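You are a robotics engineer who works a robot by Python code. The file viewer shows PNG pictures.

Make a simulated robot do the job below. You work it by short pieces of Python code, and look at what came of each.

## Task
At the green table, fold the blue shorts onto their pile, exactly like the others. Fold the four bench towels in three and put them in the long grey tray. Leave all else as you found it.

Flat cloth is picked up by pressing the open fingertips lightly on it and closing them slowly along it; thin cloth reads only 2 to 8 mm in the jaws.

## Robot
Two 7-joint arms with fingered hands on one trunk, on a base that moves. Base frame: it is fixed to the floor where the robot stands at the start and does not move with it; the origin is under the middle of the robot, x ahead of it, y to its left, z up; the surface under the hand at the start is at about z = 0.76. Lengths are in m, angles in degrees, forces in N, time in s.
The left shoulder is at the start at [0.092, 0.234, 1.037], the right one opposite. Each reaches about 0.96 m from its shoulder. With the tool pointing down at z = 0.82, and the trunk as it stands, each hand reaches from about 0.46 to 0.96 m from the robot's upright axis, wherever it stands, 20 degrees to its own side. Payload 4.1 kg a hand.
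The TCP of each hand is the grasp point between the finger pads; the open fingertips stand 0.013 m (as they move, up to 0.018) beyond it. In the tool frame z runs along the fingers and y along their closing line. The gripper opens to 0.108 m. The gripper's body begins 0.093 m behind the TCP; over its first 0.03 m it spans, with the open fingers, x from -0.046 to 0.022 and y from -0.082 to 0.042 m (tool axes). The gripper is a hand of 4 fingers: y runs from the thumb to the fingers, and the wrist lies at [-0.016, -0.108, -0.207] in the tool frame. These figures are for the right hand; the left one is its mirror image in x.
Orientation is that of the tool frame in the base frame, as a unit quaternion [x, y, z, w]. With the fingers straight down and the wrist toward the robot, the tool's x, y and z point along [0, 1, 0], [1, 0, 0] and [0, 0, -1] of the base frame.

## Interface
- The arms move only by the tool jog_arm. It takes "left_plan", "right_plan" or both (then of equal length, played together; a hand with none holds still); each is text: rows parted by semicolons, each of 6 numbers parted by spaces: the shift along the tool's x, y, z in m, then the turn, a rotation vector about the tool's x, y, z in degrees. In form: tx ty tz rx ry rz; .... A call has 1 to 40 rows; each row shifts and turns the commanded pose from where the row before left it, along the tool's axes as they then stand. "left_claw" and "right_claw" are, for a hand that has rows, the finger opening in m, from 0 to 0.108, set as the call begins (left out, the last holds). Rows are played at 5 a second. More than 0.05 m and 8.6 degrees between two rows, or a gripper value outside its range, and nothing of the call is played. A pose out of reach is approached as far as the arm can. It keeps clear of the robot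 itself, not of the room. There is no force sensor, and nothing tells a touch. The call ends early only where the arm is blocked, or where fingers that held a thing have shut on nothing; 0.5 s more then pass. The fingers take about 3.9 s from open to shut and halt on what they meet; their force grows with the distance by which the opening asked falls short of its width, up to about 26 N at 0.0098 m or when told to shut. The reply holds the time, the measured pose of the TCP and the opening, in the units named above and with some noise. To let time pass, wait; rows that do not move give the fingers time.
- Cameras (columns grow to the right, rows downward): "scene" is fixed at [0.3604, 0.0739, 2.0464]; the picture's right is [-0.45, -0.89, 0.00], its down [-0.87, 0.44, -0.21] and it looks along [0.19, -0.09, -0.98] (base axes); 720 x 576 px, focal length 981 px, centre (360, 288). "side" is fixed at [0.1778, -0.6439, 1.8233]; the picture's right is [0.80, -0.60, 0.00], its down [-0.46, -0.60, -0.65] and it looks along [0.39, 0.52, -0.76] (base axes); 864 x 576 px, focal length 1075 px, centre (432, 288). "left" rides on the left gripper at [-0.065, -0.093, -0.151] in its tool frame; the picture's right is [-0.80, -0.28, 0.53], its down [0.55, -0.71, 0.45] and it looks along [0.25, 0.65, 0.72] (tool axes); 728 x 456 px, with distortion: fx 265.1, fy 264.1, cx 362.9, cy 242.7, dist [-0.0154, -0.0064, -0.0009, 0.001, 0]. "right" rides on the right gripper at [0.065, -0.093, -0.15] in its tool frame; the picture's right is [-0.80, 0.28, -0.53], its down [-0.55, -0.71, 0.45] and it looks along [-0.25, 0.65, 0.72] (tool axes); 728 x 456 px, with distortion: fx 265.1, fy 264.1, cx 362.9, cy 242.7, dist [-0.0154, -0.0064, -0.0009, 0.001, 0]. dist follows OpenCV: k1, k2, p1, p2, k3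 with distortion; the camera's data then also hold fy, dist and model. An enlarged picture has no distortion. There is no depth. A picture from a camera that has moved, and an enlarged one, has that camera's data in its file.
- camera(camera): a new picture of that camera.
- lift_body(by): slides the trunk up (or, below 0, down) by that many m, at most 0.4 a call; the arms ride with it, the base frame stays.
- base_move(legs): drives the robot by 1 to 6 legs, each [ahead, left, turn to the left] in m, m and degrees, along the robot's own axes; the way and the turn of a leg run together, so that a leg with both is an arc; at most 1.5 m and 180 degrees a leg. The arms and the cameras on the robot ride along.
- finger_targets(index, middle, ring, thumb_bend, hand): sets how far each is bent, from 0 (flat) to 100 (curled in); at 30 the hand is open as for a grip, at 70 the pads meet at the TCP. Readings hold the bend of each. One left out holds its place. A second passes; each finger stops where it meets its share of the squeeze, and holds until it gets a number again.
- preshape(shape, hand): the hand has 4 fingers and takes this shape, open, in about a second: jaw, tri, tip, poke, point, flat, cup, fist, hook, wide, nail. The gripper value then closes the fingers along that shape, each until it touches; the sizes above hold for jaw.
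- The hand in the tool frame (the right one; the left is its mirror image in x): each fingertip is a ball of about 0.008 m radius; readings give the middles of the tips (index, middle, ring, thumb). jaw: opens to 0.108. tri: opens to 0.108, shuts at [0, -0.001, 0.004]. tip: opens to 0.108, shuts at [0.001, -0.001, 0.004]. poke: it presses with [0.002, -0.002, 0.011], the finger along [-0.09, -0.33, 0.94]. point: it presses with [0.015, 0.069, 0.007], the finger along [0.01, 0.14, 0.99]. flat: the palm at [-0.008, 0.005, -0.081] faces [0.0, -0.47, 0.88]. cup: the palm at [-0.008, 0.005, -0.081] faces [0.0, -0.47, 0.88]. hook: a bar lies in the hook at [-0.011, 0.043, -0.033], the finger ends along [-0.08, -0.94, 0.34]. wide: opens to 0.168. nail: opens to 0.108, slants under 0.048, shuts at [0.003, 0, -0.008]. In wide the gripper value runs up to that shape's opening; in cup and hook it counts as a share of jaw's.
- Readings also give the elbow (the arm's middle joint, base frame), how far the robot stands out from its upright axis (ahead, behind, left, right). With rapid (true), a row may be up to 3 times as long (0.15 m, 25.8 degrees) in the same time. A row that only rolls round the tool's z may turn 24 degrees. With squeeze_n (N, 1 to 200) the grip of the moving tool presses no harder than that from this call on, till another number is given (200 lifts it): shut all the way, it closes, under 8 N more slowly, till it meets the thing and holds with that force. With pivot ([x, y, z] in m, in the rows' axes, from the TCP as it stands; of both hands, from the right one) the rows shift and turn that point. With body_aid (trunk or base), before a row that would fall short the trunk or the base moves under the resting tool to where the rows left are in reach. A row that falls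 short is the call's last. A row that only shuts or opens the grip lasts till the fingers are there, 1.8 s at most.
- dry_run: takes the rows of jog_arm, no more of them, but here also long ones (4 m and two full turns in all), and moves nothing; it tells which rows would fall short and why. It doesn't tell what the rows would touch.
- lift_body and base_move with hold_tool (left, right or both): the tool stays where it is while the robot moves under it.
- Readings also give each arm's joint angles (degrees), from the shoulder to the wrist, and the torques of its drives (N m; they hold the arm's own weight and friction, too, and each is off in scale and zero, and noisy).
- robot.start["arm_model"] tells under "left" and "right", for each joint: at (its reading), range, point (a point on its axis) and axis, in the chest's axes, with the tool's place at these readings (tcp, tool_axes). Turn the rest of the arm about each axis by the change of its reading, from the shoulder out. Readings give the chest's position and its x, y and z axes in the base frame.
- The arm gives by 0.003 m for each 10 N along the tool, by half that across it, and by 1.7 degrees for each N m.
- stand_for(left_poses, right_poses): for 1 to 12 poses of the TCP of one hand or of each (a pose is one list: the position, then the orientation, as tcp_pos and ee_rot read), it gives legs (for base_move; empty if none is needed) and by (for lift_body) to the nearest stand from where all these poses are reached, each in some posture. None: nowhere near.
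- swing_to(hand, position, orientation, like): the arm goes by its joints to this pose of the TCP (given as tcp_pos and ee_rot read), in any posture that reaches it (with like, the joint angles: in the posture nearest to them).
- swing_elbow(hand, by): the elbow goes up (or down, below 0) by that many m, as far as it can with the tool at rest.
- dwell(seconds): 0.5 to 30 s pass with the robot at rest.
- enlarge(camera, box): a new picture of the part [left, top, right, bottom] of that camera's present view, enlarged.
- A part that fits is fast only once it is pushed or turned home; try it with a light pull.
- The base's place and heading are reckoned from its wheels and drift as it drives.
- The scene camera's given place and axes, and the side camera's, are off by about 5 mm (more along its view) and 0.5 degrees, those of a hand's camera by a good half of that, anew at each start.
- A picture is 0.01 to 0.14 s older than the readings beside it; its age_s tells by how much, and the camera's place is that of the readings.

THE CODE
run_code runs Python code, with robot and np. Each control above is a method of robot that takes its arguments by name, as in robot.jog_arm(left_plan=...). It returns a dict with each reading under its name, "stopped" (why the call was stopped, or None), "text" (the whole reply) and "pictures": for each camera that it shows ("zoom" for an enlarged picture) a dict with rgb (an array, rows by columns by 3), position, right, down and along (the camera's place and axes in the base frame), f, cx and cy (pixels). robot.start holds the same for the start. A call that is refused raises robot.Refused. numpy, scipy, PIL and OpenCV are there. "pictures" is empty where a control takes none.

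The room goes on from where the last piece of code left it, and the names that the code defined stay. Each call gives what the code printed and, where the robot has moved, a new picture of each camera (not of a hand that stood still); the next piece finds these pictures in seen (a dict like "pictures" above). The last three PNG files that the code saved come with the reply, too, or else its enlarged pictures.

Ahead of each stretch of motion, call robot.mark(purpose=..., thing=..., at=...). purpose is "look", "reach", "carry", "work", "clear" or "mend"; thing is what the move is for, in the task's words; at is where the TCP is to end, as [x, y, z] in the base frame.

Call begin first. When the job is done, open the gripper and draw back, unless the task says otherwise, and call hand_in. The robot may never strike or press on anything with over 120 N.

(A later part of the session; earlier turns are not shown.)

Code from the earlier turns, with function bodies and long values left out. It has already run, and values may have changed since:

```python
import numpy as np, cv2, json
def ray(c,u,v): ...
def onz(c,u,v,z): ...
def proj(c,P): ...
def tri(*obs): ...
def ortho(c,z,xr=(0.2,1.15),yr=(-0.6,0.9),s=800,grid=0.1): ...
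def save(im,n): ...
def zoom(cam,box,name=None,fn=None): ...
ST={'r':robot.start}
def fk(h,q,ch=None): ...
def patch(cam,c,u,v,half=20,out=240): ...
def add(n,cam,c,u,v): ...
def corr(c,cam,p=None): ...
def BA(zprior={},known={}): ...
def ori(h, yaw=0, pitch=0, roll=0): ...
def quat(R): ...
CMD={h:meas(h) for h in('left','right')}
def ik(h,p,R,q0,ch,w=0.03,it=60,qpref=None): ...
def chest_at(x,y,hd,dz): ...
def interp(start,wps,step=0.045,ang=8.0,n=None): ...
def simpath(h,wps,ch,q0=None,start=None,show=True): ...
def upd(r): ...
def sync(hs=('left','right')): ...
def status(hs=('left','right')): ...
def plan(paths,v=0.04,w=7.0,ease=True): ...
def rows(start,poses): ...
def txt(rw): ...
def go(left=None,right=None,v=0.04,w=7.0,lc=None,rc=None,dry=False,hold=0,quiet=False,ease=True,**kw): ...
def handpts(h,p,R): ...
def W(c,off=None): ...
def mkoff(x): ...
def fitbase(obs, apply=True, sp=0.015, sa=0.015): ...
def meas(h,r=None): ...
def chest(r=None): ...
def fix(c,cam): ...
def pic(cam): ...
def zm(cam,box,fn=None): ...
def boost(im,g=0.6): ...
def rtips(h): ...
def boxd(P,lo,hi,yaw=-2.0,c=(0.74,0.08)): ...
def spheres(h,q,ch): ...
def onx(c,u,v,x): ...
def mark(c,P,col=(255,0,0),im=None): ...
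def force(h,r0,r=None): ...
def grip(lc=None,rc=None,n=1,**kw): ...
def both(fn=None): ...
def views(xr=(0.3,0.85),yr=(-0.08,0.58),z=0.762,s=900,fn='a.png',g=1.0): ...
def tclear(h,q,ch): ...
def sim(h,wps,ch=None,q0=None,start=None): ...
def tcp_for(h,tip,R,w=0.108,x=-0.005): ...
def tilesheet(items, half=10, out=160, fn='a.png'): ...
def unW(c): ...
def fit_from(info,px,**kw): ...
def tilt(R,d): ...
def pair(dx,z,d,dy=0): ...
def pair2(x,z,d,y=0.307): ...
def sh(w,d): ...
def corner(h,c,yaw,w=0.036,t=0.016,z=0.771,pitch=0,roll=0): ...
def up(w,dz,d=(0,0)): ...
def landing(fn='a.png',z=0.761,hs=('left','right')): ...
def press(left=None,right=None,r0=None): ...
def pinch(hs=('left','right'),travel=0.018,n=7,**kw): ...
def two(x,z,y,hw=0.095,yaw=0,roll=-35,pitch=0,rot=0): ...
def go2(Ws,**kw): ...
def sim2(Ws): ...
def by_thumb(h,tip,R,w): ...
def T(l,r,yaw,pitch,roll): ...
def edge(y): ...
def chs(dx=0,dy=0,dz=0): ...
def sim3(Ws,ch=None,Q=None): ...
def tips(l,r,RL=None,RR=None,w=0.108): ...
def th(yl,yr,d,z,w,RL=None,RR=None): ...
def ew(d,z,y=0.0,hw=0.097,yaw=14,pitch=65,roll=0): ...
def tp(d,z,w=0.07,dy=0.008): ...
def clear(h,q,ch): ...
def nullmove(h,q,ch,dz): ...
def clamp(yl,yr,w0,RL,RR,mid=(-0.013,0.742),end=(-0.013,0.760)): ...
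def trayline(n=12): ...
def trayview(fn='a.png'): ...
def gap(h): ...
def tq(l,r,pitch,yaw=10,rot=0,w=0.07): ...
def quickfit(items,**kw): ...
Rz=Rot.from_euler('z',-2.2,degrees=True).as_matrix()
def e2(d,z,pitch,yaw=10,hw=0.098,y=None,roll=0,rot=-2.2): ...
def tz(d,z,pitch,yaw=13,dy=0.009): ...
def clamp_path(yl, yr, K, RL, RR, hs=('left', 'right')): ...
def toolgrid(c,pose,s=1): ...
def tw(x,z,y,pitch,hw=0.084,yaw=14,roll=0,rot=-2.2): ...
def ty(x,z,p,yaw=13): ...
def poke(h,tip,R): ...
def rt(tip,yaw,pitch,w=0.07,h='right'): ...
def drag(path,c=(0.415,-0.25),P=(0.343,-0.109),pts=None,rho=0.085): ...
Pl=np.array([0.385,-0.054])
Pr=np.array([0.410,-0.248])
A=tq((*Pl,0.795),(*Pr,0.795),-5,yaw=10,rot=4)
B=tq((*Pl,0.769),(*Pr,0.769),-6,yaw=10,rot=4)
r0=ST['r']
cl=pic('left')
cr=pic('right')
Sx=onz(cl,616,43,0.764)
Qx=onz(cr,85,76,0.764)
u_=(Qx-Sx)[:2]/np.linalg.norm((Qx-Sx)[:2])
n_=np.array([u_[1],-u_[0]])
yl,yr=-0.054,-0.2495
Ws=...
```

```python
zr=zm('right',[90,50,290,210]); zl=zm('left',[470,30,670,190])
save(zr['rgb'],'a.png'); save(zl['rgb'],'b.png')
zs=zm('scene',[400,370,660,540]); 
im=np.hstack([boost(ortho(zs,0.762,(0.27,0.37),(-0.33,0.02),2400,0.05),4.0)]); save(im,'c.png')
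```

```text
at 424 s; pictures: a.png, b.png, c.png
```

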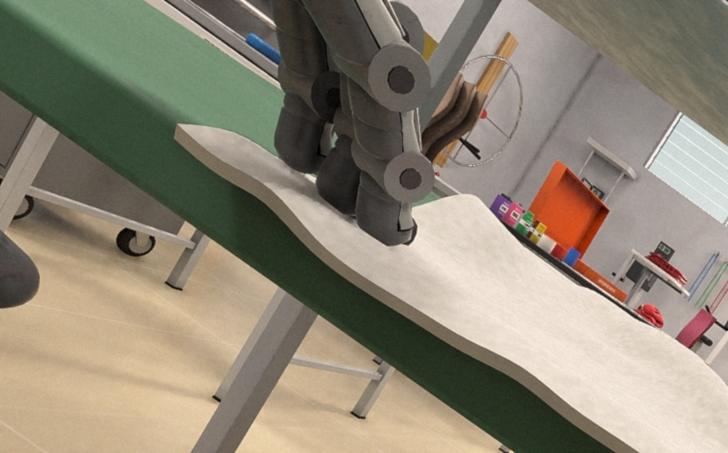

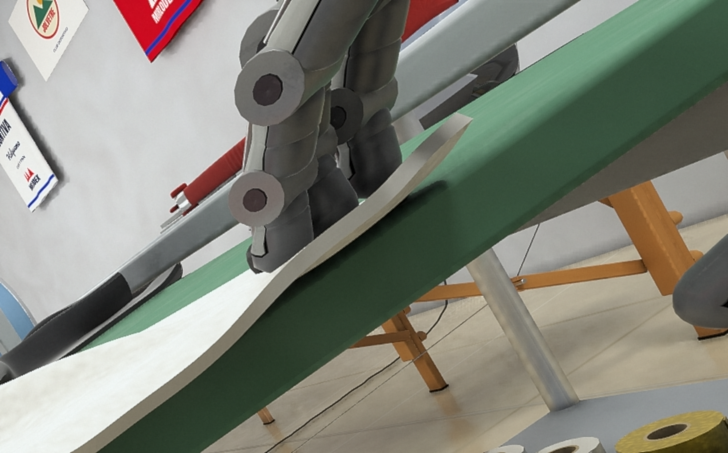

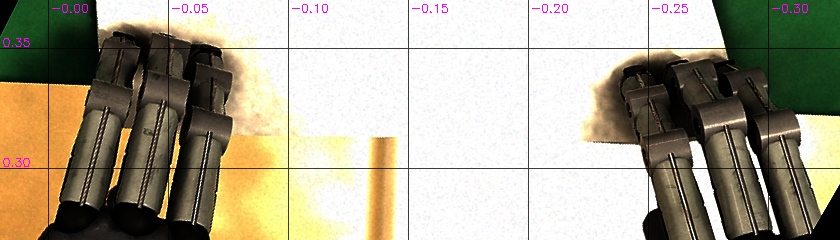

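```python
W1=tq((edge(yl)+0.0055,yl,0.768),(edge(yr)+0.0015,yr,0.768),44,yaw=12,rot=-2.2)
W2=(up(W1[0],0.008),up(W1[1],0.008))
yL,yR=-0.021-0.034,-0.288+0.034
QL=Rz(-2.2)@ori('left',-14,58,0) if callable(Rz) else Rz@ori('left',-14,58,0)
QR=Rz(-2.2)@ori('right',14,58,0) if callable(Rz) else Rz@ori('right',14,58,0)
W3=th(yL,yR,-0.015,0.72,0.07,QL,QR)
Q3=sim3([W1,W2,W3])
print(Rz)
```

```text
l [ 0.307 -0.046  0.741] e0.000 [ 28  51 -82 104 -61 -56 120] elb [-0.02  0.31  0.94] wr [0.1  0.02 0.81] shelf (0.431, 12) table (0.114, 18)
l [ 0.307 -0.046  0.749] e0.000 [ 28  51 -81 105 -60 -56 119] elb [-0.02  0.31  0.95] wr [0.1  0.02 0.82] shelf (0.427, 12) table (0.12, 18)
l [ 0.338 -0.063  0.758] e0.000 [ 29  46 -80  93 -78 -59 134] elb [-0.    0.29  0.93] wr [0.12 0.02 0.78] shelf (0.397, 12) table (0.111, 18)
r [ 0.295 -0.255  0.741] e0.000 [ 19  34 -73 102 -59 -62 102] elb [-0.04 -0.62  0.86] wr [ 0.08 -0.31  0.81] shelf (0.427, 12) table (0.117, 18)
r [ 0.295 -0.255  0.749] e0.000 [ 20  35 -73 104 -58 -62 101] elb [-0.03 -0.62  0.86] wr [ 0.08 -0.31  0.82] shelf (0.422, 12) table (0.123, 18)
r [ 0.331 -0.248  0.758] e0.000 [ 22  33 -72  91 -76 -60 119] elb [-0.02 -0.61  0.87] wr [ 0.11 -0.31  0.78] shelf (0.389, 12) table (0.111, 18)
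[[ 0.99926292  0.03838781  0.        ]
 [-0.03838781  0.99926292 -0.        ]
 [-0.          0.          1.        ]]
at 424 s; pictures: none, as the robot has not moved
```

```python
go2([W1],v=0.008,quiet=True)
robot.mark(purpose='reach',thing='white towel, corners of the short edge',at=[float(v) for v in W3[0][0]])
go2([W2,W3],v=0.015,w=5)
zr=zm('right',[90,50,330,240]); zl=zm('left',[440,10,680,200])
save(zr['rgb'],'a.png'); save(zl['rgb'],'b.png')
zs=zm('scene',[400,370,660,540]); 
im=np.hstack([boost(ortho(zs,0.762,(0.27,0.37),(-0.33,0.02),2400,0.05),4.0)]); save(im,'c.png')
```

```text
left [ 0.3386 -0.0629  0.757 ] d [ 0.8 -0.3 -1.1] 0.1deg w 0.069 q [29, 47, -80, 93, -78, -59, 134] elb [-0.005, 0.284, 0.931]
right [ 0.3304 -0.2478  0.7572] d [-0.4  0.1 -0.9] 0.4deg w 0.0697 q [22, 33, -72, 92, -77, -60, 118] elb [-0.029, -0.612, 0.864]
t 426.5 base [-0.2532, -0.1977, -0.0] chest [-0.254, -0.1987, 1.1698] stopped None
at 426 s; pictures: scene, right, left, side, a.png, b.png, c.png
```

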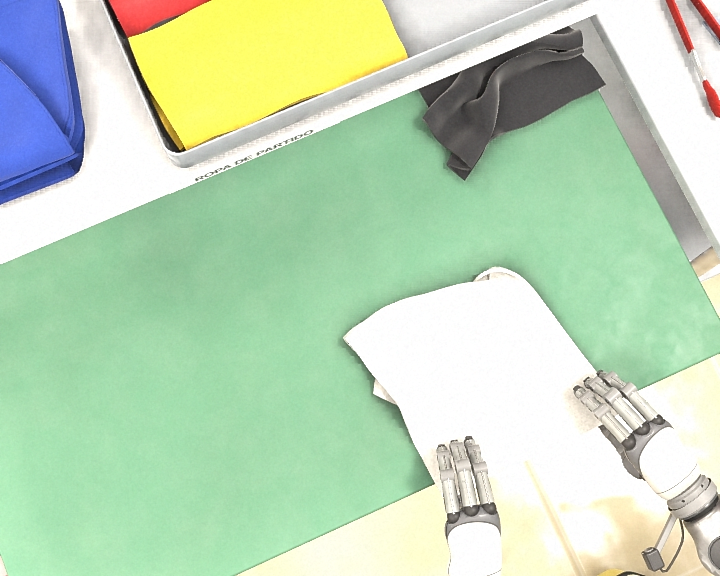

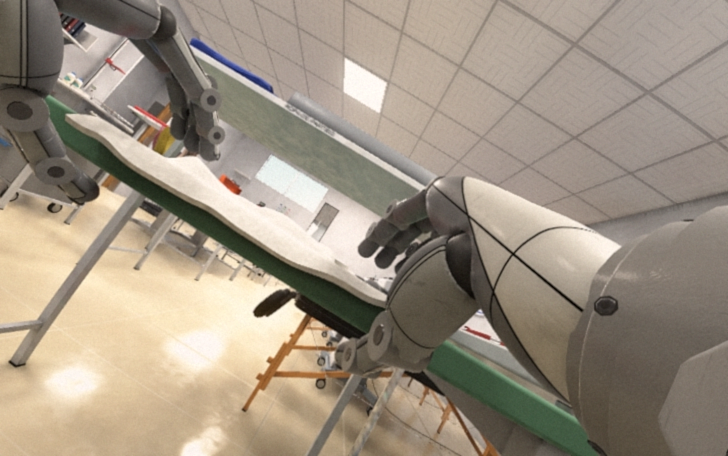

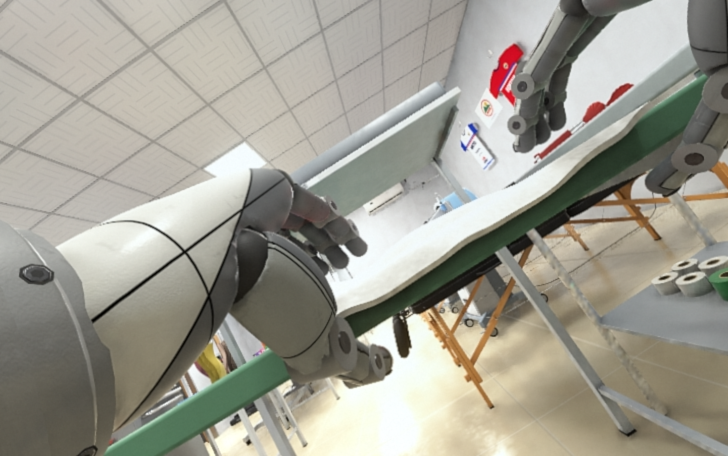

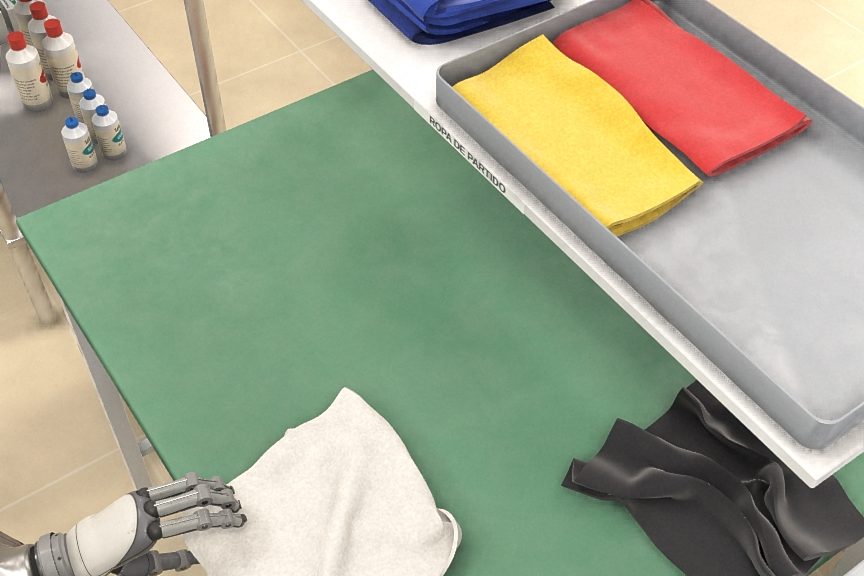

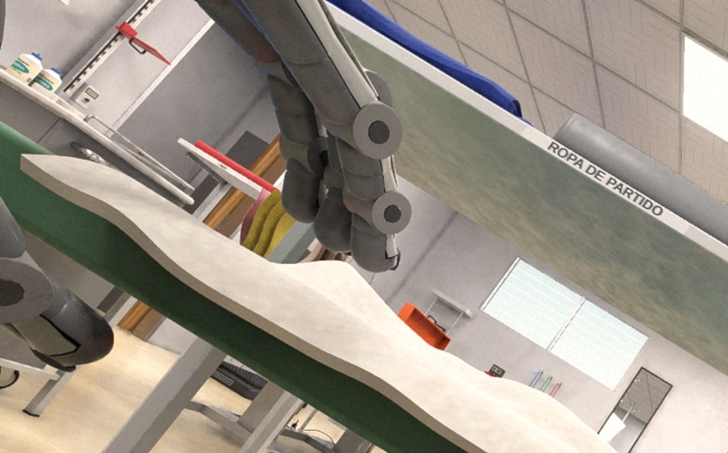

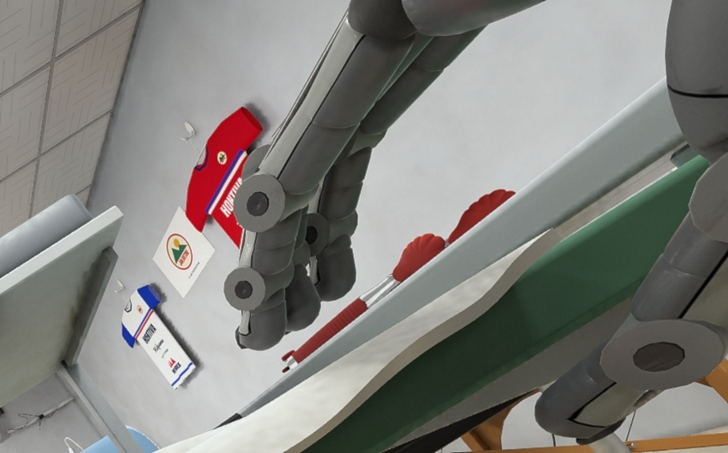

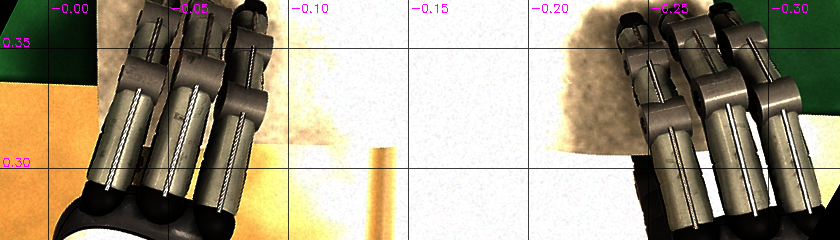

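```python
clamp(yL,yR,0.07,QL,QR,mid=(-0.013,0.741),end=(-0.012,0.758))
zr=zm('right',[20,60,260,250]); zl=zm('left',[488,30,728,220])
save(zr['rgb'],'a.png'); save(zl['rgb'],'b.png')
```

```text
left w 0.0 [68.0, 70.0, 71.0, 70.0] d [0.6 0.8 2.3] [[-0.01, 0.005, 0.005], [0.007, 0.006, 0.005], [0.027, 0.003, 0.001], [-0.001, -0.01, 0.004]] None 429.7
right w 0.0 [67.0, 70.0, 71.0, 70.0] d [-0.4 -0.3  3.1] [[0.011, 0.005, 0.005], [-0.007, 0.005, 0.004], [-0.028, 0.002, 0.001], [0.001, -0.011, 0.004]] None 429.7
at 430 s; pictures: scene, right, left, side, a.png, b.png
```

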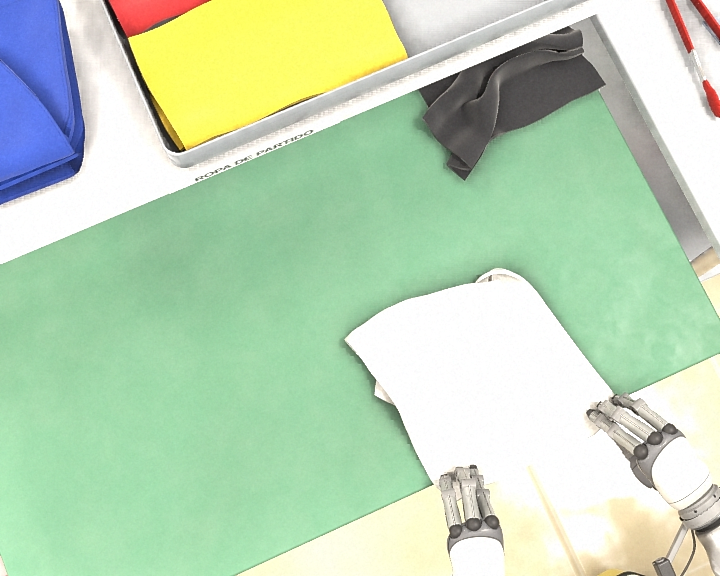

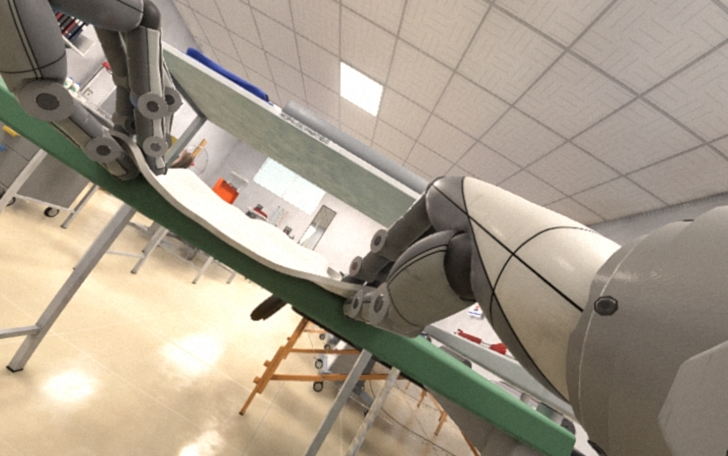

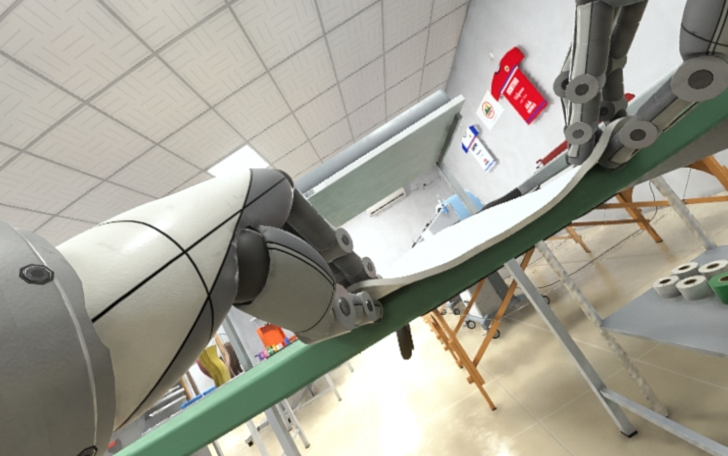

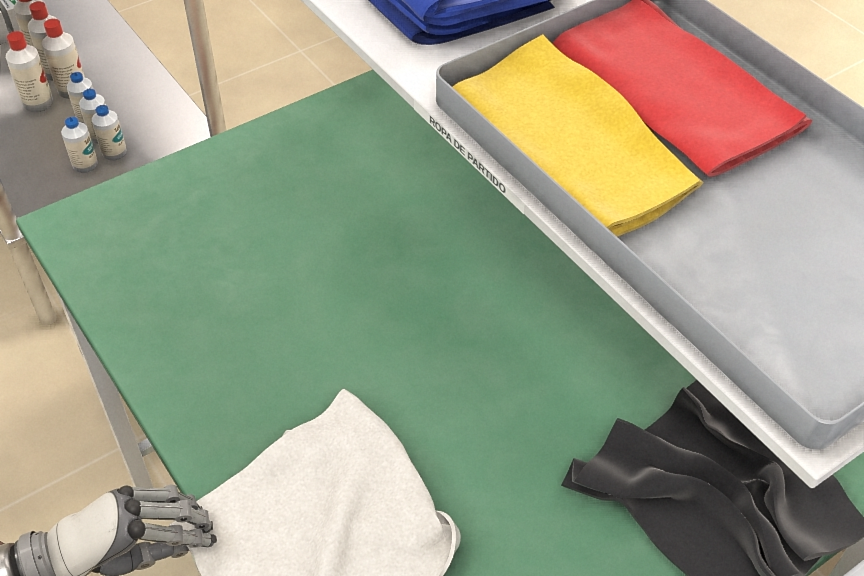

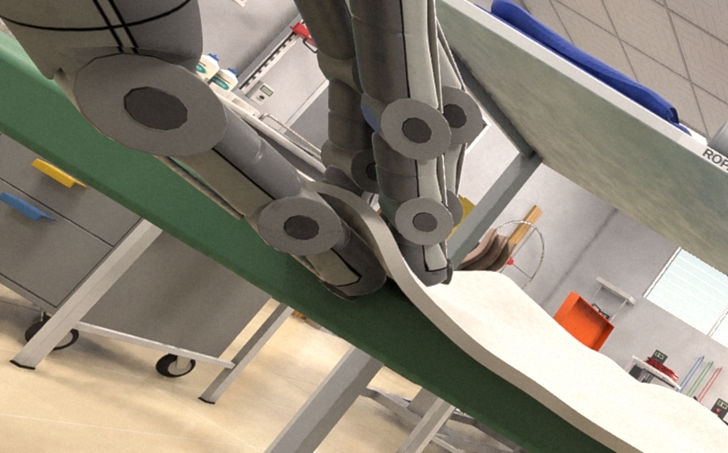

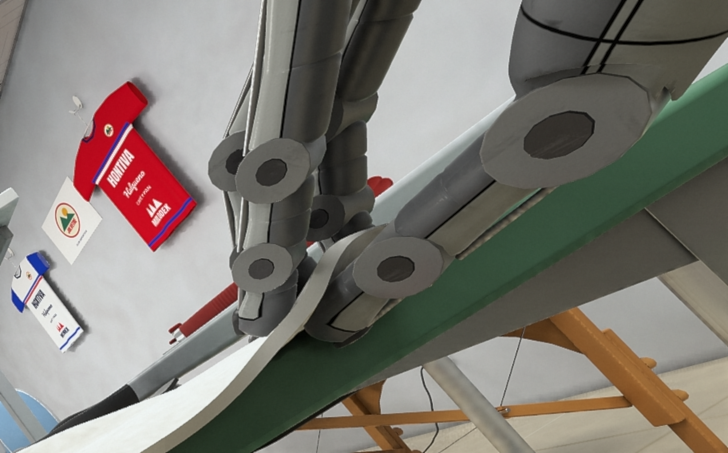

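```python
yc=-0.1545
print(CMD['left'][0],CMD['right'][0])
Wh=[e2(-0.012,0.792,53,yaw=14),e2(0,0.88,35,yaw=12),e2(-0.015,1.0,17),e2(-0.045,1.14,5),e2(-0.035,1.115,5)]
Qh=sim3(Wh)
Wd=[e2(0.05,1.088,7),e2(0.14,1.02,13),e2(0.22,0.947,22),e2(0.30,0.887,28),e2(0.275,0.872,30),e2(0.225,0.837,32),e2(0.174,0.794,34)]
sim3(Wd,Q=Qh)
go2(Wh,dry=True)
```

```text
[ 0.32297992 -0.05739354  0.76637414] [ 0.31559839 -0.2516956   0.76637414]
l [ 0.322 -0.057  0.792] e0.000 [ 29  51 -79 104 -68 -57 124] elb [-0.01  0.31  0.95] wr [0.11 0.02 0.83] shelf (0.392, 12) table (0.14, 18)
l [ 0.334 -0.057  0.88 ] e0.000 [ 41  58 -78 126 -25 -63  96] elb [0.04 0.33 1.02] wr [0.14 0.01 0.99] shelf (0.342, 12) table (0.161, 3)
l [ 0.319 -0.057  1.   ] e0.000 [ 64  65 -73 142  23 -77  87] elb [0.09 0.33 1.15] wr [ 0.16 -0.01  1.17] shelf (0.332, 12) table (0.236, 3)
l [ 0.289 -0.057  1.14 ] e0.000 [ 89  71 -64 140  69 -81  80] elb [0.08 0.32 1.29] wr [ 0.17 -0.01  1.34] shelf (0.335, 12) table (0.374, 3)
l [ 0.299 -0.057  1.115] e0.000 [ 86  70 -66 140  64 -79  81] elb [0.09 0.32 1.27] wr [ 0.18 -0.01  1.31] shelf (0.356, 12) table (0.47, 18)
r [ 0.314 -0.252  0.792] e0.000 [ 21  36 -71 103 -66 -60 106] elb [-0.02 -0.62  0.87] wr [ 0.09 -0.32  0.83] shelf (0.384, 12) table (0.141, 18)
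r [ 0.326 -0.252  0.88 ] e0.000 [ 31  36 -65 124 -26 -76  76] elb [ 0.04 -0.62  0.9 ] wr [ 0.12 -0.3   0.99] shelf (0.334, 12) table (0.162, 3)
r [ 0.311 -0.252  1.   ] e0.000 [  48   31  -50  137   12 -107   67] elb [ 0.13 -0.57  0.97] wr [ 0.15 -0.29  1.17] shelf (0.323, 12) table (0.233, 4)
r [ 0.281 -0.252  1.14 ] e0.000 [  77   44  -44  137   62 -113   86] elb [ 0.19 -0.59  1.18] wr [ 0.16 -0.29  1.34] shelf (0.326, 12) table (0.241, 4)
r [ 0.291 -0.252  1.115] e0.000 [  73   42  -45  137   56 -112   84] elb [ 0.19 -0.59  1.15] wr [ 0.17 -0.29  1.31] shelf (0.347, 12) table (0.357, 4)
l [ 0.384 -0.057  1.088] e0.000 [ 84  65 -71 127  57 -72  74] elb [0.11 0.3  1.25] wr [ 0.26 -0.01  1.28] shelf (0.268, 12) table (0.436, 2)
l [ 0.474 -0.057  1.02 ] e0.000 [ 76  57 -75 112  41 -61  72] elb [0.14 0.28 1.19] wr [ 0.33 -0.01  1.2 ] shelf (0.177, 12) table (0.331, 2)
l [ 0.554 -0.057  0.947] e0.000 [ 67  49 -75  94  22 -47  75] elb [0.15 0.25 1.11] wr [ 0.38 -0.    1.1 ] shelf (0.117, 12) table (0.216, 2)
l [ 0.634 -0.057  0.887] e0.000 [ 62  37 -72  68  10 -31  76] elb [0.17 0.19 1.05] wr [ 0.45 -0.    1.02] shelf (0.078, 14) table (0.132, 2)
l [ 0.609 -0.057  0.872] e0.000 [ 57  38 -69  74   1 -33  80] elb [0.15 0.2  1.03] wr [0.42 0.   1.  ] shelf (0.092, 14) table (0.108, 2)
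l [ 0.559 -0.057  0.837] e0.000 [ 48  39 -65  81 -11 -36  84] elb [0.11 0.22 0.99] wr [0.37 0.   0.96] shelf (0.122, 14) table (0.064, 2)
l [ 0.508 -0.057  0.794] e0.000 [ 39  38 -62  86 -23 -37  89] elb [0.07 0.23 0.94] wr [0.31 0.   0.91] shelf (0.186, 14) table (0.037, 2)
r [ 0.376 -0.252  1.088] e0.000 [  62   30  -37  122   37 -112   62] elb [ 0.19 -0.54  1.05] wr [ 0.25 -0.29  1.28] shelf (0.259, 12) table (0.262, 4)
r [ 0.466 -0.252  1.02 ] e0.000 [ 50  13 -26 105  10 -97  37] elb [ 0.15 -0.46  0.95] wr [ 0.32 -0.29  1.2 ] shelf (0.168, 12) table (0.189, 4)
r [ 0.546 -0.252  0.947] e0.000 [ 46  13 -29  89   2 -71  38] elb [ 0.13 -0.46  0.93] wr [ 0.37 -0.29  1.1 ] shelf (0.11, 12) table (0.186, 4)
r [ 0.626 -0.252  0.887] e0.000 [ 49  10 -30  65  -4 -46  43] elb [ 0.14 -0.44  0.94] wr [ 0.44 -0.29  1.02] shelf (0.072, 14) table (0.156, 2)
r [ 0.601 -0.252  0.872] e0.000 [ 44  10 -31  71  -9 -46  44] elb [ 0.12 -0.44  0.91] wr [ 0.41 -0.3   1.  ] shelf (0.086, 14) table (0.131, 2)
r [ 0.551 -0.252  0.837] e0.000 [ 34   9 -31  79 -17 -45  47] elb [ 0.07 -0.45  0.87] wr [ 0.35 -0.3   0.96] shelf (0.115, 14) table (0.086, 2)
r [ 0.5   -0.252  0.794] e0.000 [ 25   8 -32  84 -27 -42  51] elb [ 0.01 -0.46  0.83] wr [ 0.3  -0.3   0.91] shelf (0.178, 14) table (0.054, 2)
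13 rows every row is in reach
left fingertips at the last pose, as now bent (base frame): [[0.296, -0.072, 1.11], [0.3, -0.055, 1.109], [0.302, -0.035, 1.113], [0.282, -0.059, 1.109]]
right fingertips at the last pose, as now bent (base frame): [[0.288, -0.246, 1.11], [0.289, -0.264, 1.11], [0.288, -0.284, 1.113], [0.273, -0.258, 1.109]]
at 430 s; pictures: scene, side
```

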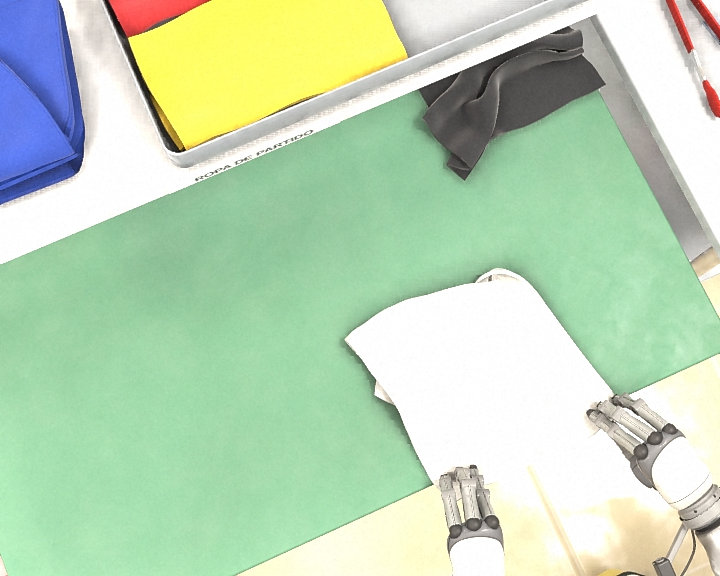

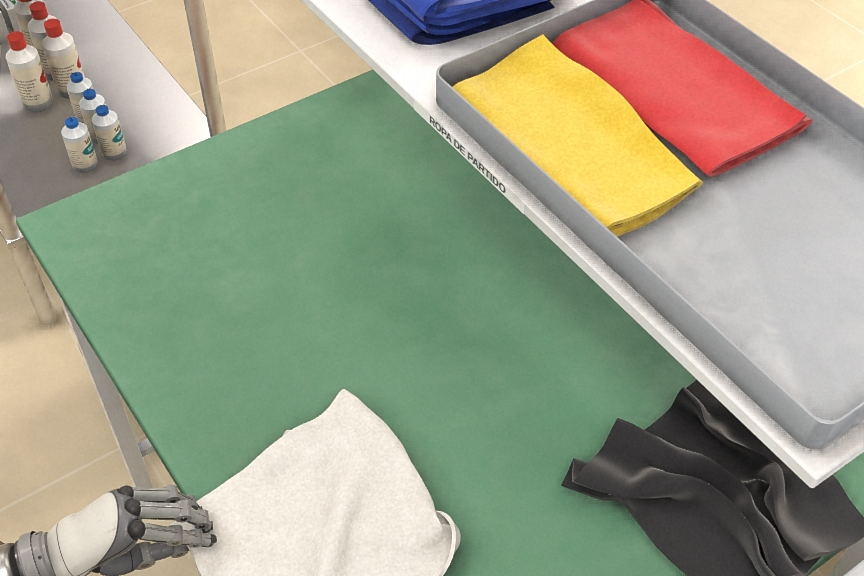

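```python
robot.mark(purpose='work',thing='white towel, lift it to hang straight',at=[float(v) for v in Wh[-1][0][0]])
go2(Wh,v=[0.015,0.026,0.03,0.03,0.015],w=6)
```

```text
left [ 0.2992 -0.0562  1.1147] d [ 0.4  0.4 -0.3] 0.3deg w 0.0 q [73, 63, -47, 140, 64, -93, 76] elb [0.111, 0.3, 1.2]
right [ 0.2902 -0.2522  1.1156] d [-1.2  0.3  0.6] 0.4deg w 0.0 q [77, 46, -50, 138, 59, -108, 88] elb [0.178, -0.605, 1.181]
t 433.8 base [-0.2532, -0.1977, -0.0] chest [-0.2525, -0.1985, 1.1699] stopped None
at 434 s; pictures: scene, right, left, side
```

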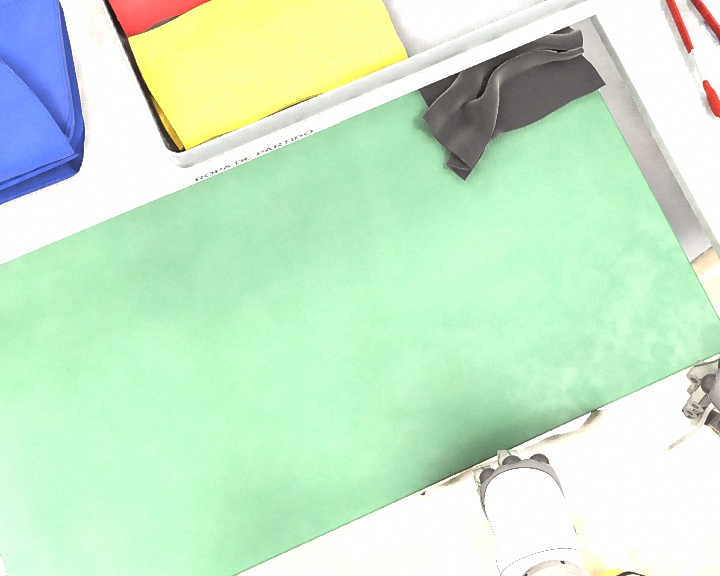

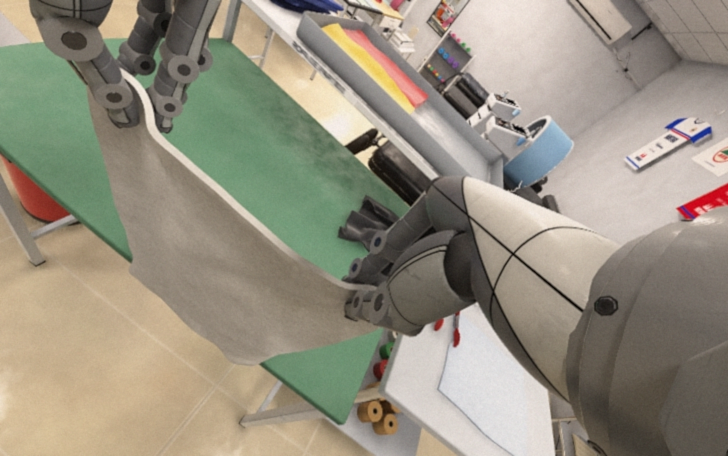

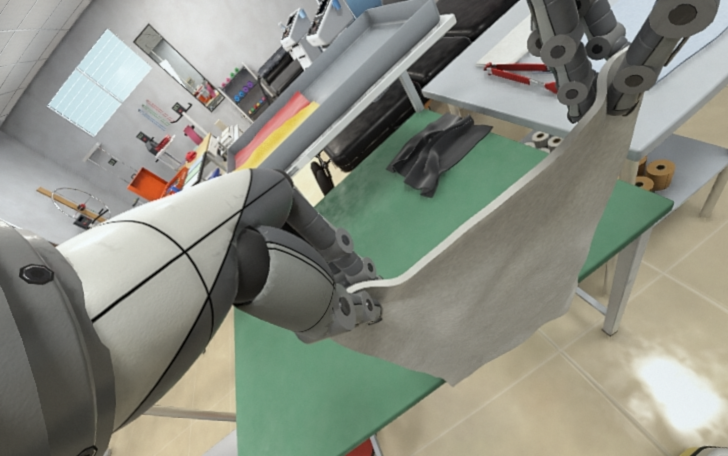

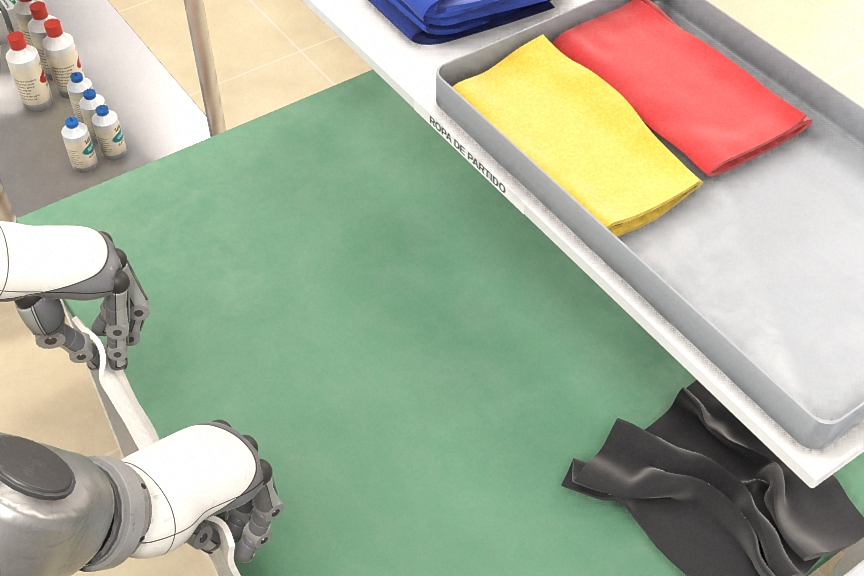

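```python
zr=zm('right',[100,230,330,380]); zl=zm('left',[410,240,640,400])
save(boost(zr['rgb'],0.9),'a.png'); save(zl['rgb'],'b.png')
cl=pic('left');cr=pic('right')
print(tri((cl,455,385),(cr,131,272)),tri((cl,566,314),(cr,248,364)))
```

```text
(array([ 0.3233, -0.0075,  0.752 ]), [0.0006, 0.0006]) (array([ 0.3544, -0.2631,  0.5639]), [0.0106, 0.0106])
at 438 s; pictures: a.png, b.png
```

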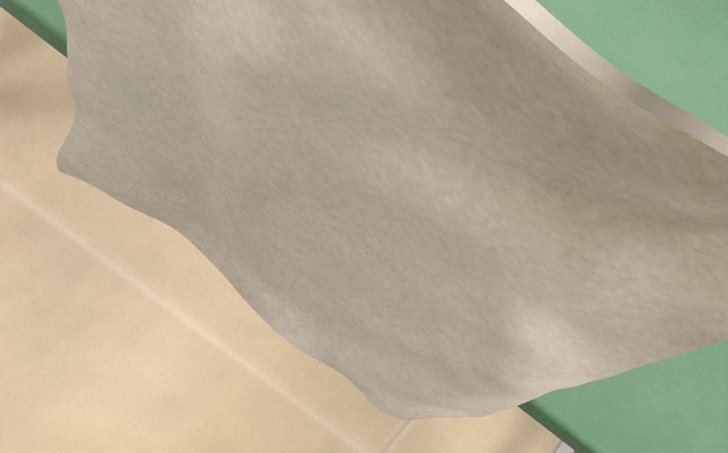

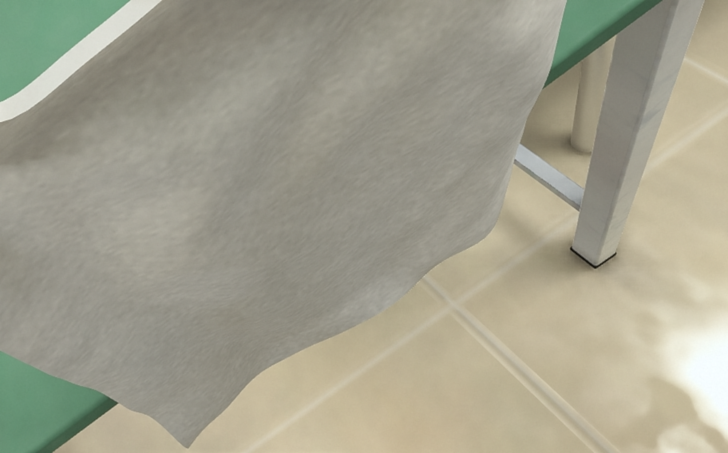

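```python
zs=zm('scene',[400,370,640,530]); save(boost(zs['rgb'],3.0),'a.png')
zr=zm('right',[110,240,300,380]); zl=zm('left',[430,270,610,400])
save(cv2.convertScaleAbs(zr['rgb'],alpha=2.2,beta=-190),'b.png'); save(cv2.convertScaleAbs(zl['rgb'],alpha=2.2,beta=-170),'c.png')
```

```text
at 441 s; pictures: a.png, b.png, c.png
```

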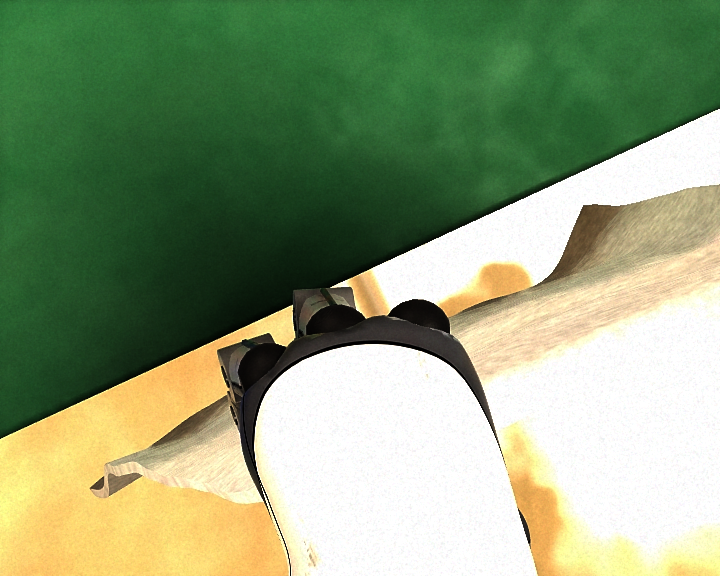

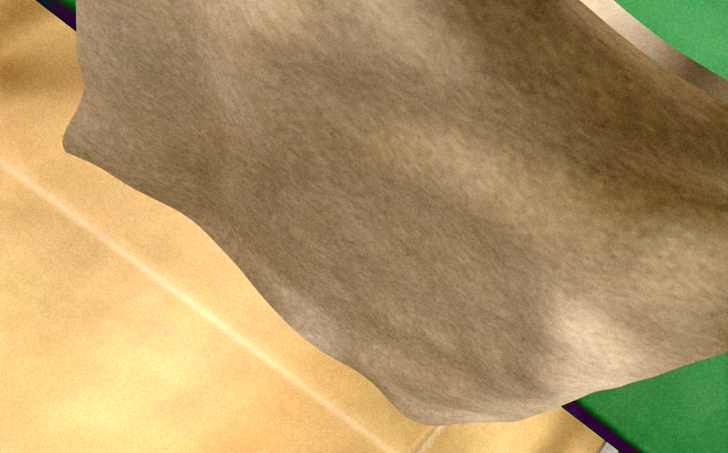

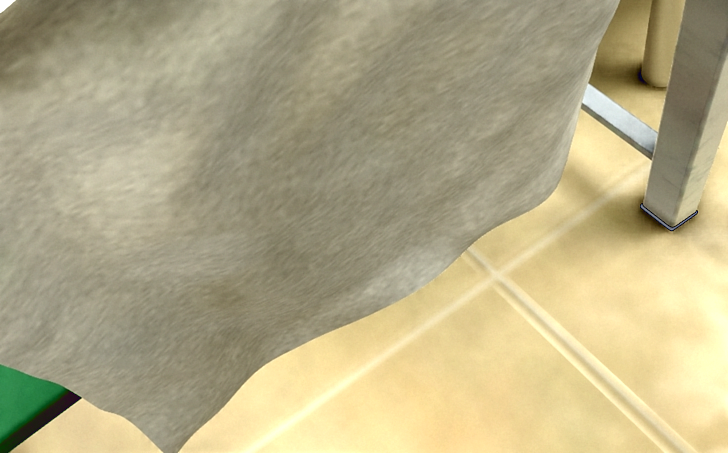

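```python
for uv in [(92,489),(103,497),(105,465)]:
    print(uv,tri((zs,*uv),(zl,172,455)),tri((zs,*uv),(zr,66,148)))
print('right',tri((zs,583,205),(zl,555,190)),tri((zs,583,205),(zr,425,422)))
for z in (0.70,0.72,0.75): print(z,onz(zs,583,205,z).round(3),onz(zs,92,489,z).round(3))
print(cl['position'],cr['position'])
```

```text
(92, 489) (array([0.2986, 0.002 , 0.7238]), [0.0001, 0.0001]) (array([0.2984, 0.0022, 0.7243]), [0.0004, 0.0004])
(103, 497) (array([ 2.947e-01, -4.000e-04,  7.394e-01]), [0.0006, 0.0006]) (array([ 0.2949, -0.0008,  0.7341]), [0.001, 0.001])
(105, 465) (array([ 0.3014, -0.0033,  0.7298]), [0.0059, 0.0059]) (array([ 0.3008, -0.0042,  0.7336]), [0.0058, 0.0058])
right (array([ 0.3061, -0.2595,  0.6219]), [0.0167, 0.0167]) (array([ 0.2998, -0.2389,  0.7167]), [0.0178, 0.0178])
0.7 [ 0.31  -0.257  0.7  ] [0.298 0.001 0.7  ]
0.72 [ 0.311 -0.253  0.72 ] [0.299 0.002 0.72 ]
0.75 [ 0.312 -0.245  0.75 ] [0.3   0.003 0.75 ]
[ 0.18370123 -0.09860101  1.25267293] [ 0.1723166  -0.20121205  1.26118917]
at 441 s; pictures: none, as the robot has not moved
```

```python
Wd=[e2(0.05,1.088,7),e2(0.14,1.02,13),e2(0.22,0.947,22),e2(0.296,0.887,28)]
robot.mark(purpose='work',thing='white towel, lay it flat on the table',at=[float(v) for v in Wd[-1][0][0]])
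go2(Wd,v=[0.024,0.026,0.024,0.018],w=6)
sc,sd=views((0.25,0.75),(-0.40,0.1),s=1200,g=2.0)
```

```text
left [ 0.6311 -0.0563  0.886 ] d [ 1.2  0.2 -1. ] 0.4deg w 0.0 q [55, 33, -57, 72, 12, -36, 61] elb [0.147, 0.175, 1.011]
right [ 0.6221 -0.2517  0.8853] d [-0.3  0.7 -1.7] 0.2deg w 0.0 q [61, 28, -67, 71, 4, -46, 78] elb [0.171, -0.53, 1.027]
t 446.4 base [-0.2532, -0.1977, -0.0] chest [-0.2513, -0.1987, 1.1689] stopped None
at 446 s; pictures: scene, right, left, side, a.png
```

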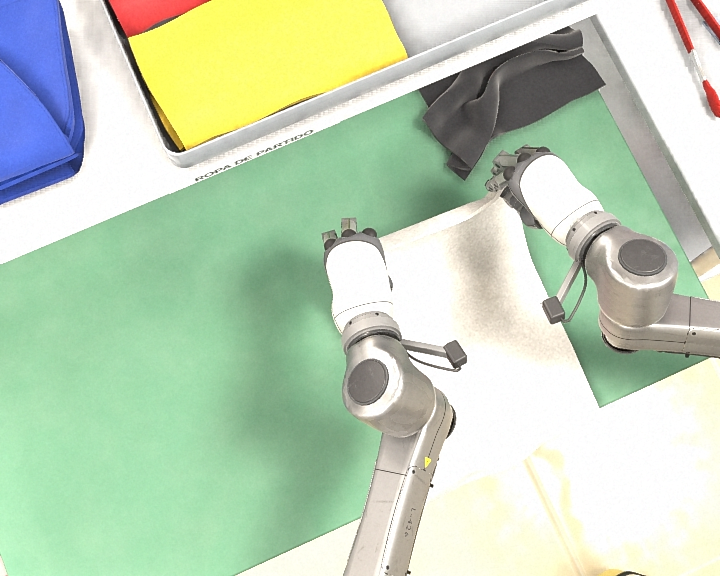

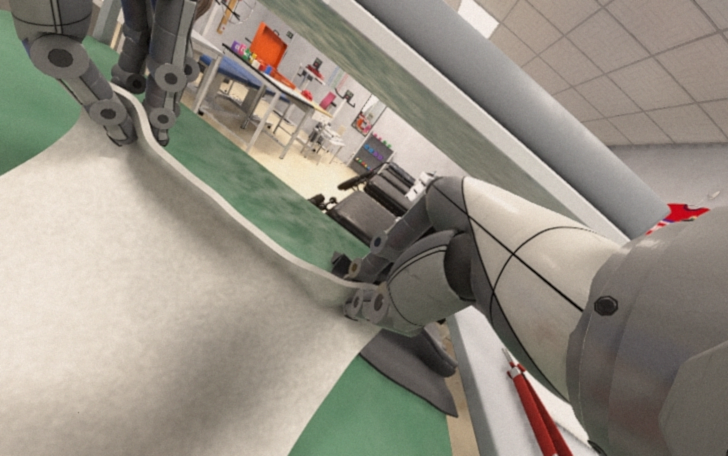

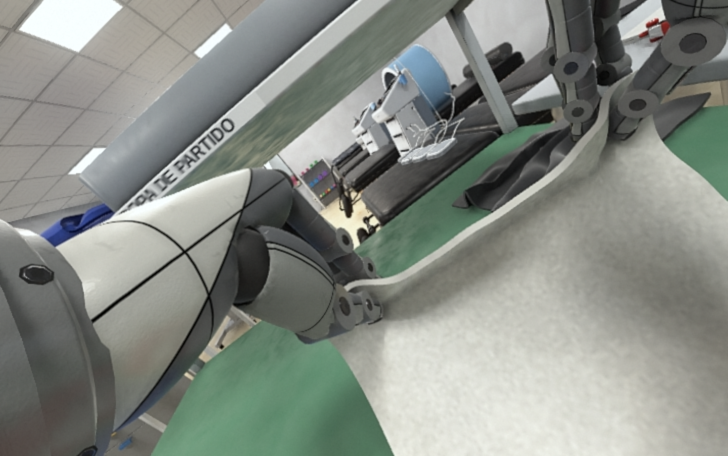

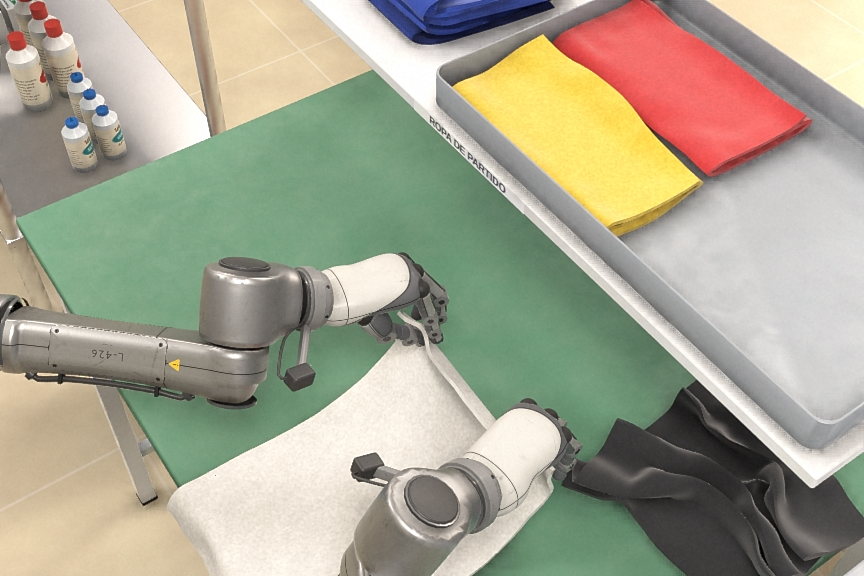

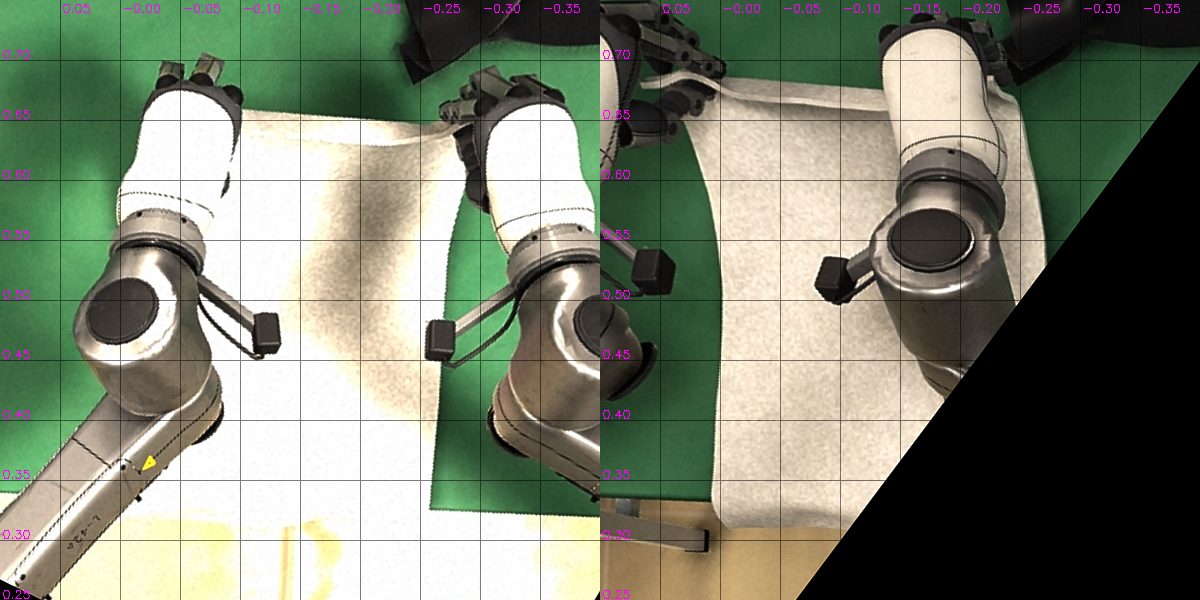

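```python
zd=zm('side',[130,450,320,576]); save(boost(zd['rgb'],1.4),'a.png')
zs=zm('scene',[400,370,660,540]); save(boost(zs['rgb'],4.0),'b.png')
print(zs['rgb'].min(),zs['rgb'].max())
```

```text
0 255
at 447 s; pictures: a.png, b.png
```

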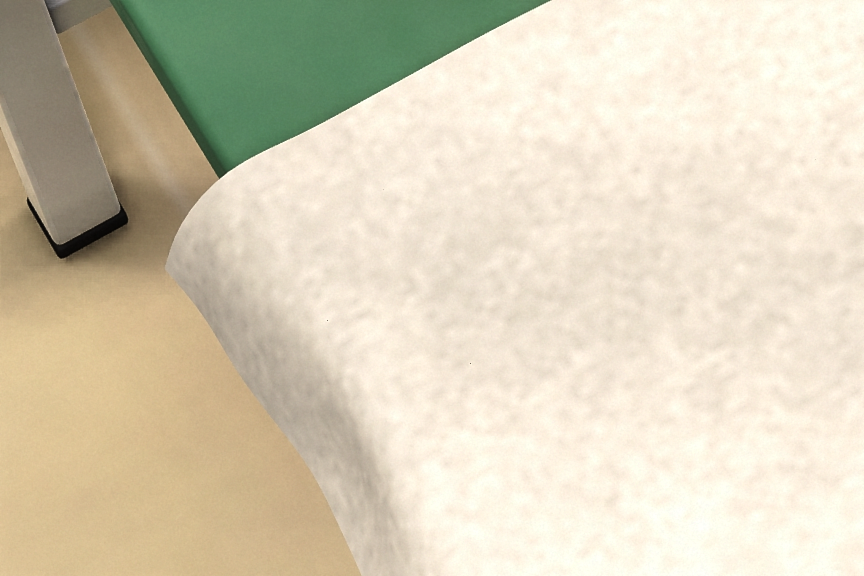

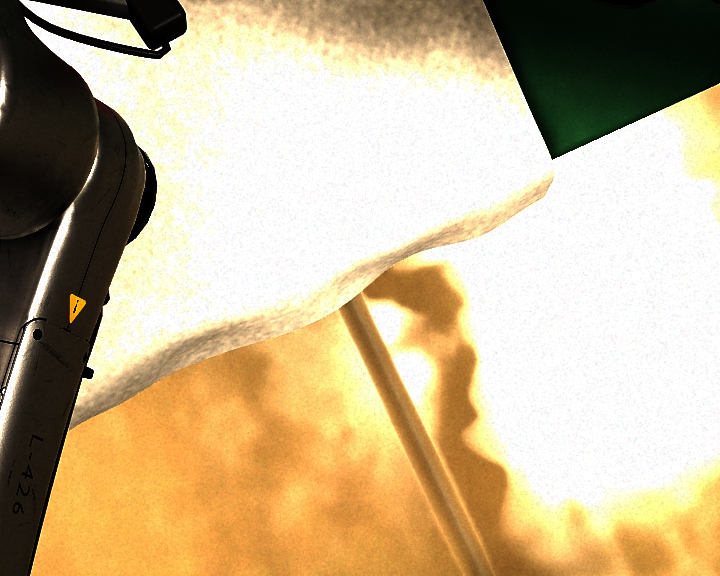

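```python
o,d=ray(zd,167,268)
for z in (0.75,0.74,0.73,0.72,0.71): print(z,onz(zd,167,268,z).round(3),onz(zd,330,500,z).round(3),'| scene',onz(zs,549,193,z).round(3),onz(zs,75,428,z).round(3),onz(zs,300,328,z).round(3))
print(onz(zd,222,177,0.764),onz(zd,555,0,0.764),onz(zs,553,158,0.764),onz(zs,485,0,0.764))
```

```text
0.75 [ 0.311 -0.     0.75 ] [ 0.313 -0.078  0.75 ] | scene [ 0.312 -0.251  0.75 ] [0.315 0.001 0.75 ] [ 0.309 -0.115  0.75 ]
0.74 [0.313 0.006 0.74 ] [ 0.314 -0.073  0.74 ] | scene [ 0.311 -0.253  0.74 ] [0.314 0.    0.74 ] [ 0.308 -0.116  0.74 ]
0.73 [0.314 0.012 0.73 ] [ 0.315 -0.068  0.73 ] | scene [ 0.311 -0.256  0.73 ] [ 0.314 -0.     0.73 ] [ 0.308 -0.118  0.73 ]
0.72 [0.315 0.018 0.72 ] [ 0.317 -0.063  0.72 ] | scene [ 0.31  -0.258  0.72 ] [ 0.314 -0.001  0.72 ] [ 0.307 -0.119  0.72 ]
0.71 [0.316 0.024 0.71 ] [ 0.318 -0.057  0.71 ] | scene [ 0.31  -0.261  0.71 ] [ 0.313 -0.001  0.71 ] [ 0.307 -0.121  0.71 ]
[0.33231785 0.00574893 0.764     ] [4.24033898e-01 6.21437608e-04 7.64000000e-01] [ 0.32556102 -0.25701943  0.764     ] [ 0.40559859 -0.26484163  0.764     ]
at 447 s; pictures: none, as the robot has not moved
```

```python
go2([e2(0.309,0.886,28,y=-0.141)],v=0.008)
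zd=zm('side',[130,450,320,576]); save(boost(zd['rgb'],1.4),'a.png')
zs=zm('scene',[400,370,660,540]); save(boost(zs['rgb'],4.0),'b.png')
sc,sd=views((0.25,0.75),(-0.40,0.1),s=1200,g=2.0,fn='c.png')
```

```text
left [ 0.6447 -0.0428  0.8858] d [ 1.3  0.3 -0.2] 0.4deg w 0.0 q [56, 33, -58, 68, 14, -33, 59] elb [0.151, 0.173, 1.018]
right [ 0.6355 -0.2381  0.8845] d [-0.4  0.8 -1.5] 0.2deg w 0.0 q [62, 26, -68, 66, 5, -44, 77] elb [0.178, -0.508, 1.029]
t 448.2 base [-0.2532, -0.1978, -0.0] chest [-0.2512, -0.1986, 1.1689] stopped None
at 449 s; pictures: scene, right, left, side, a.png, b.png, c.png
```

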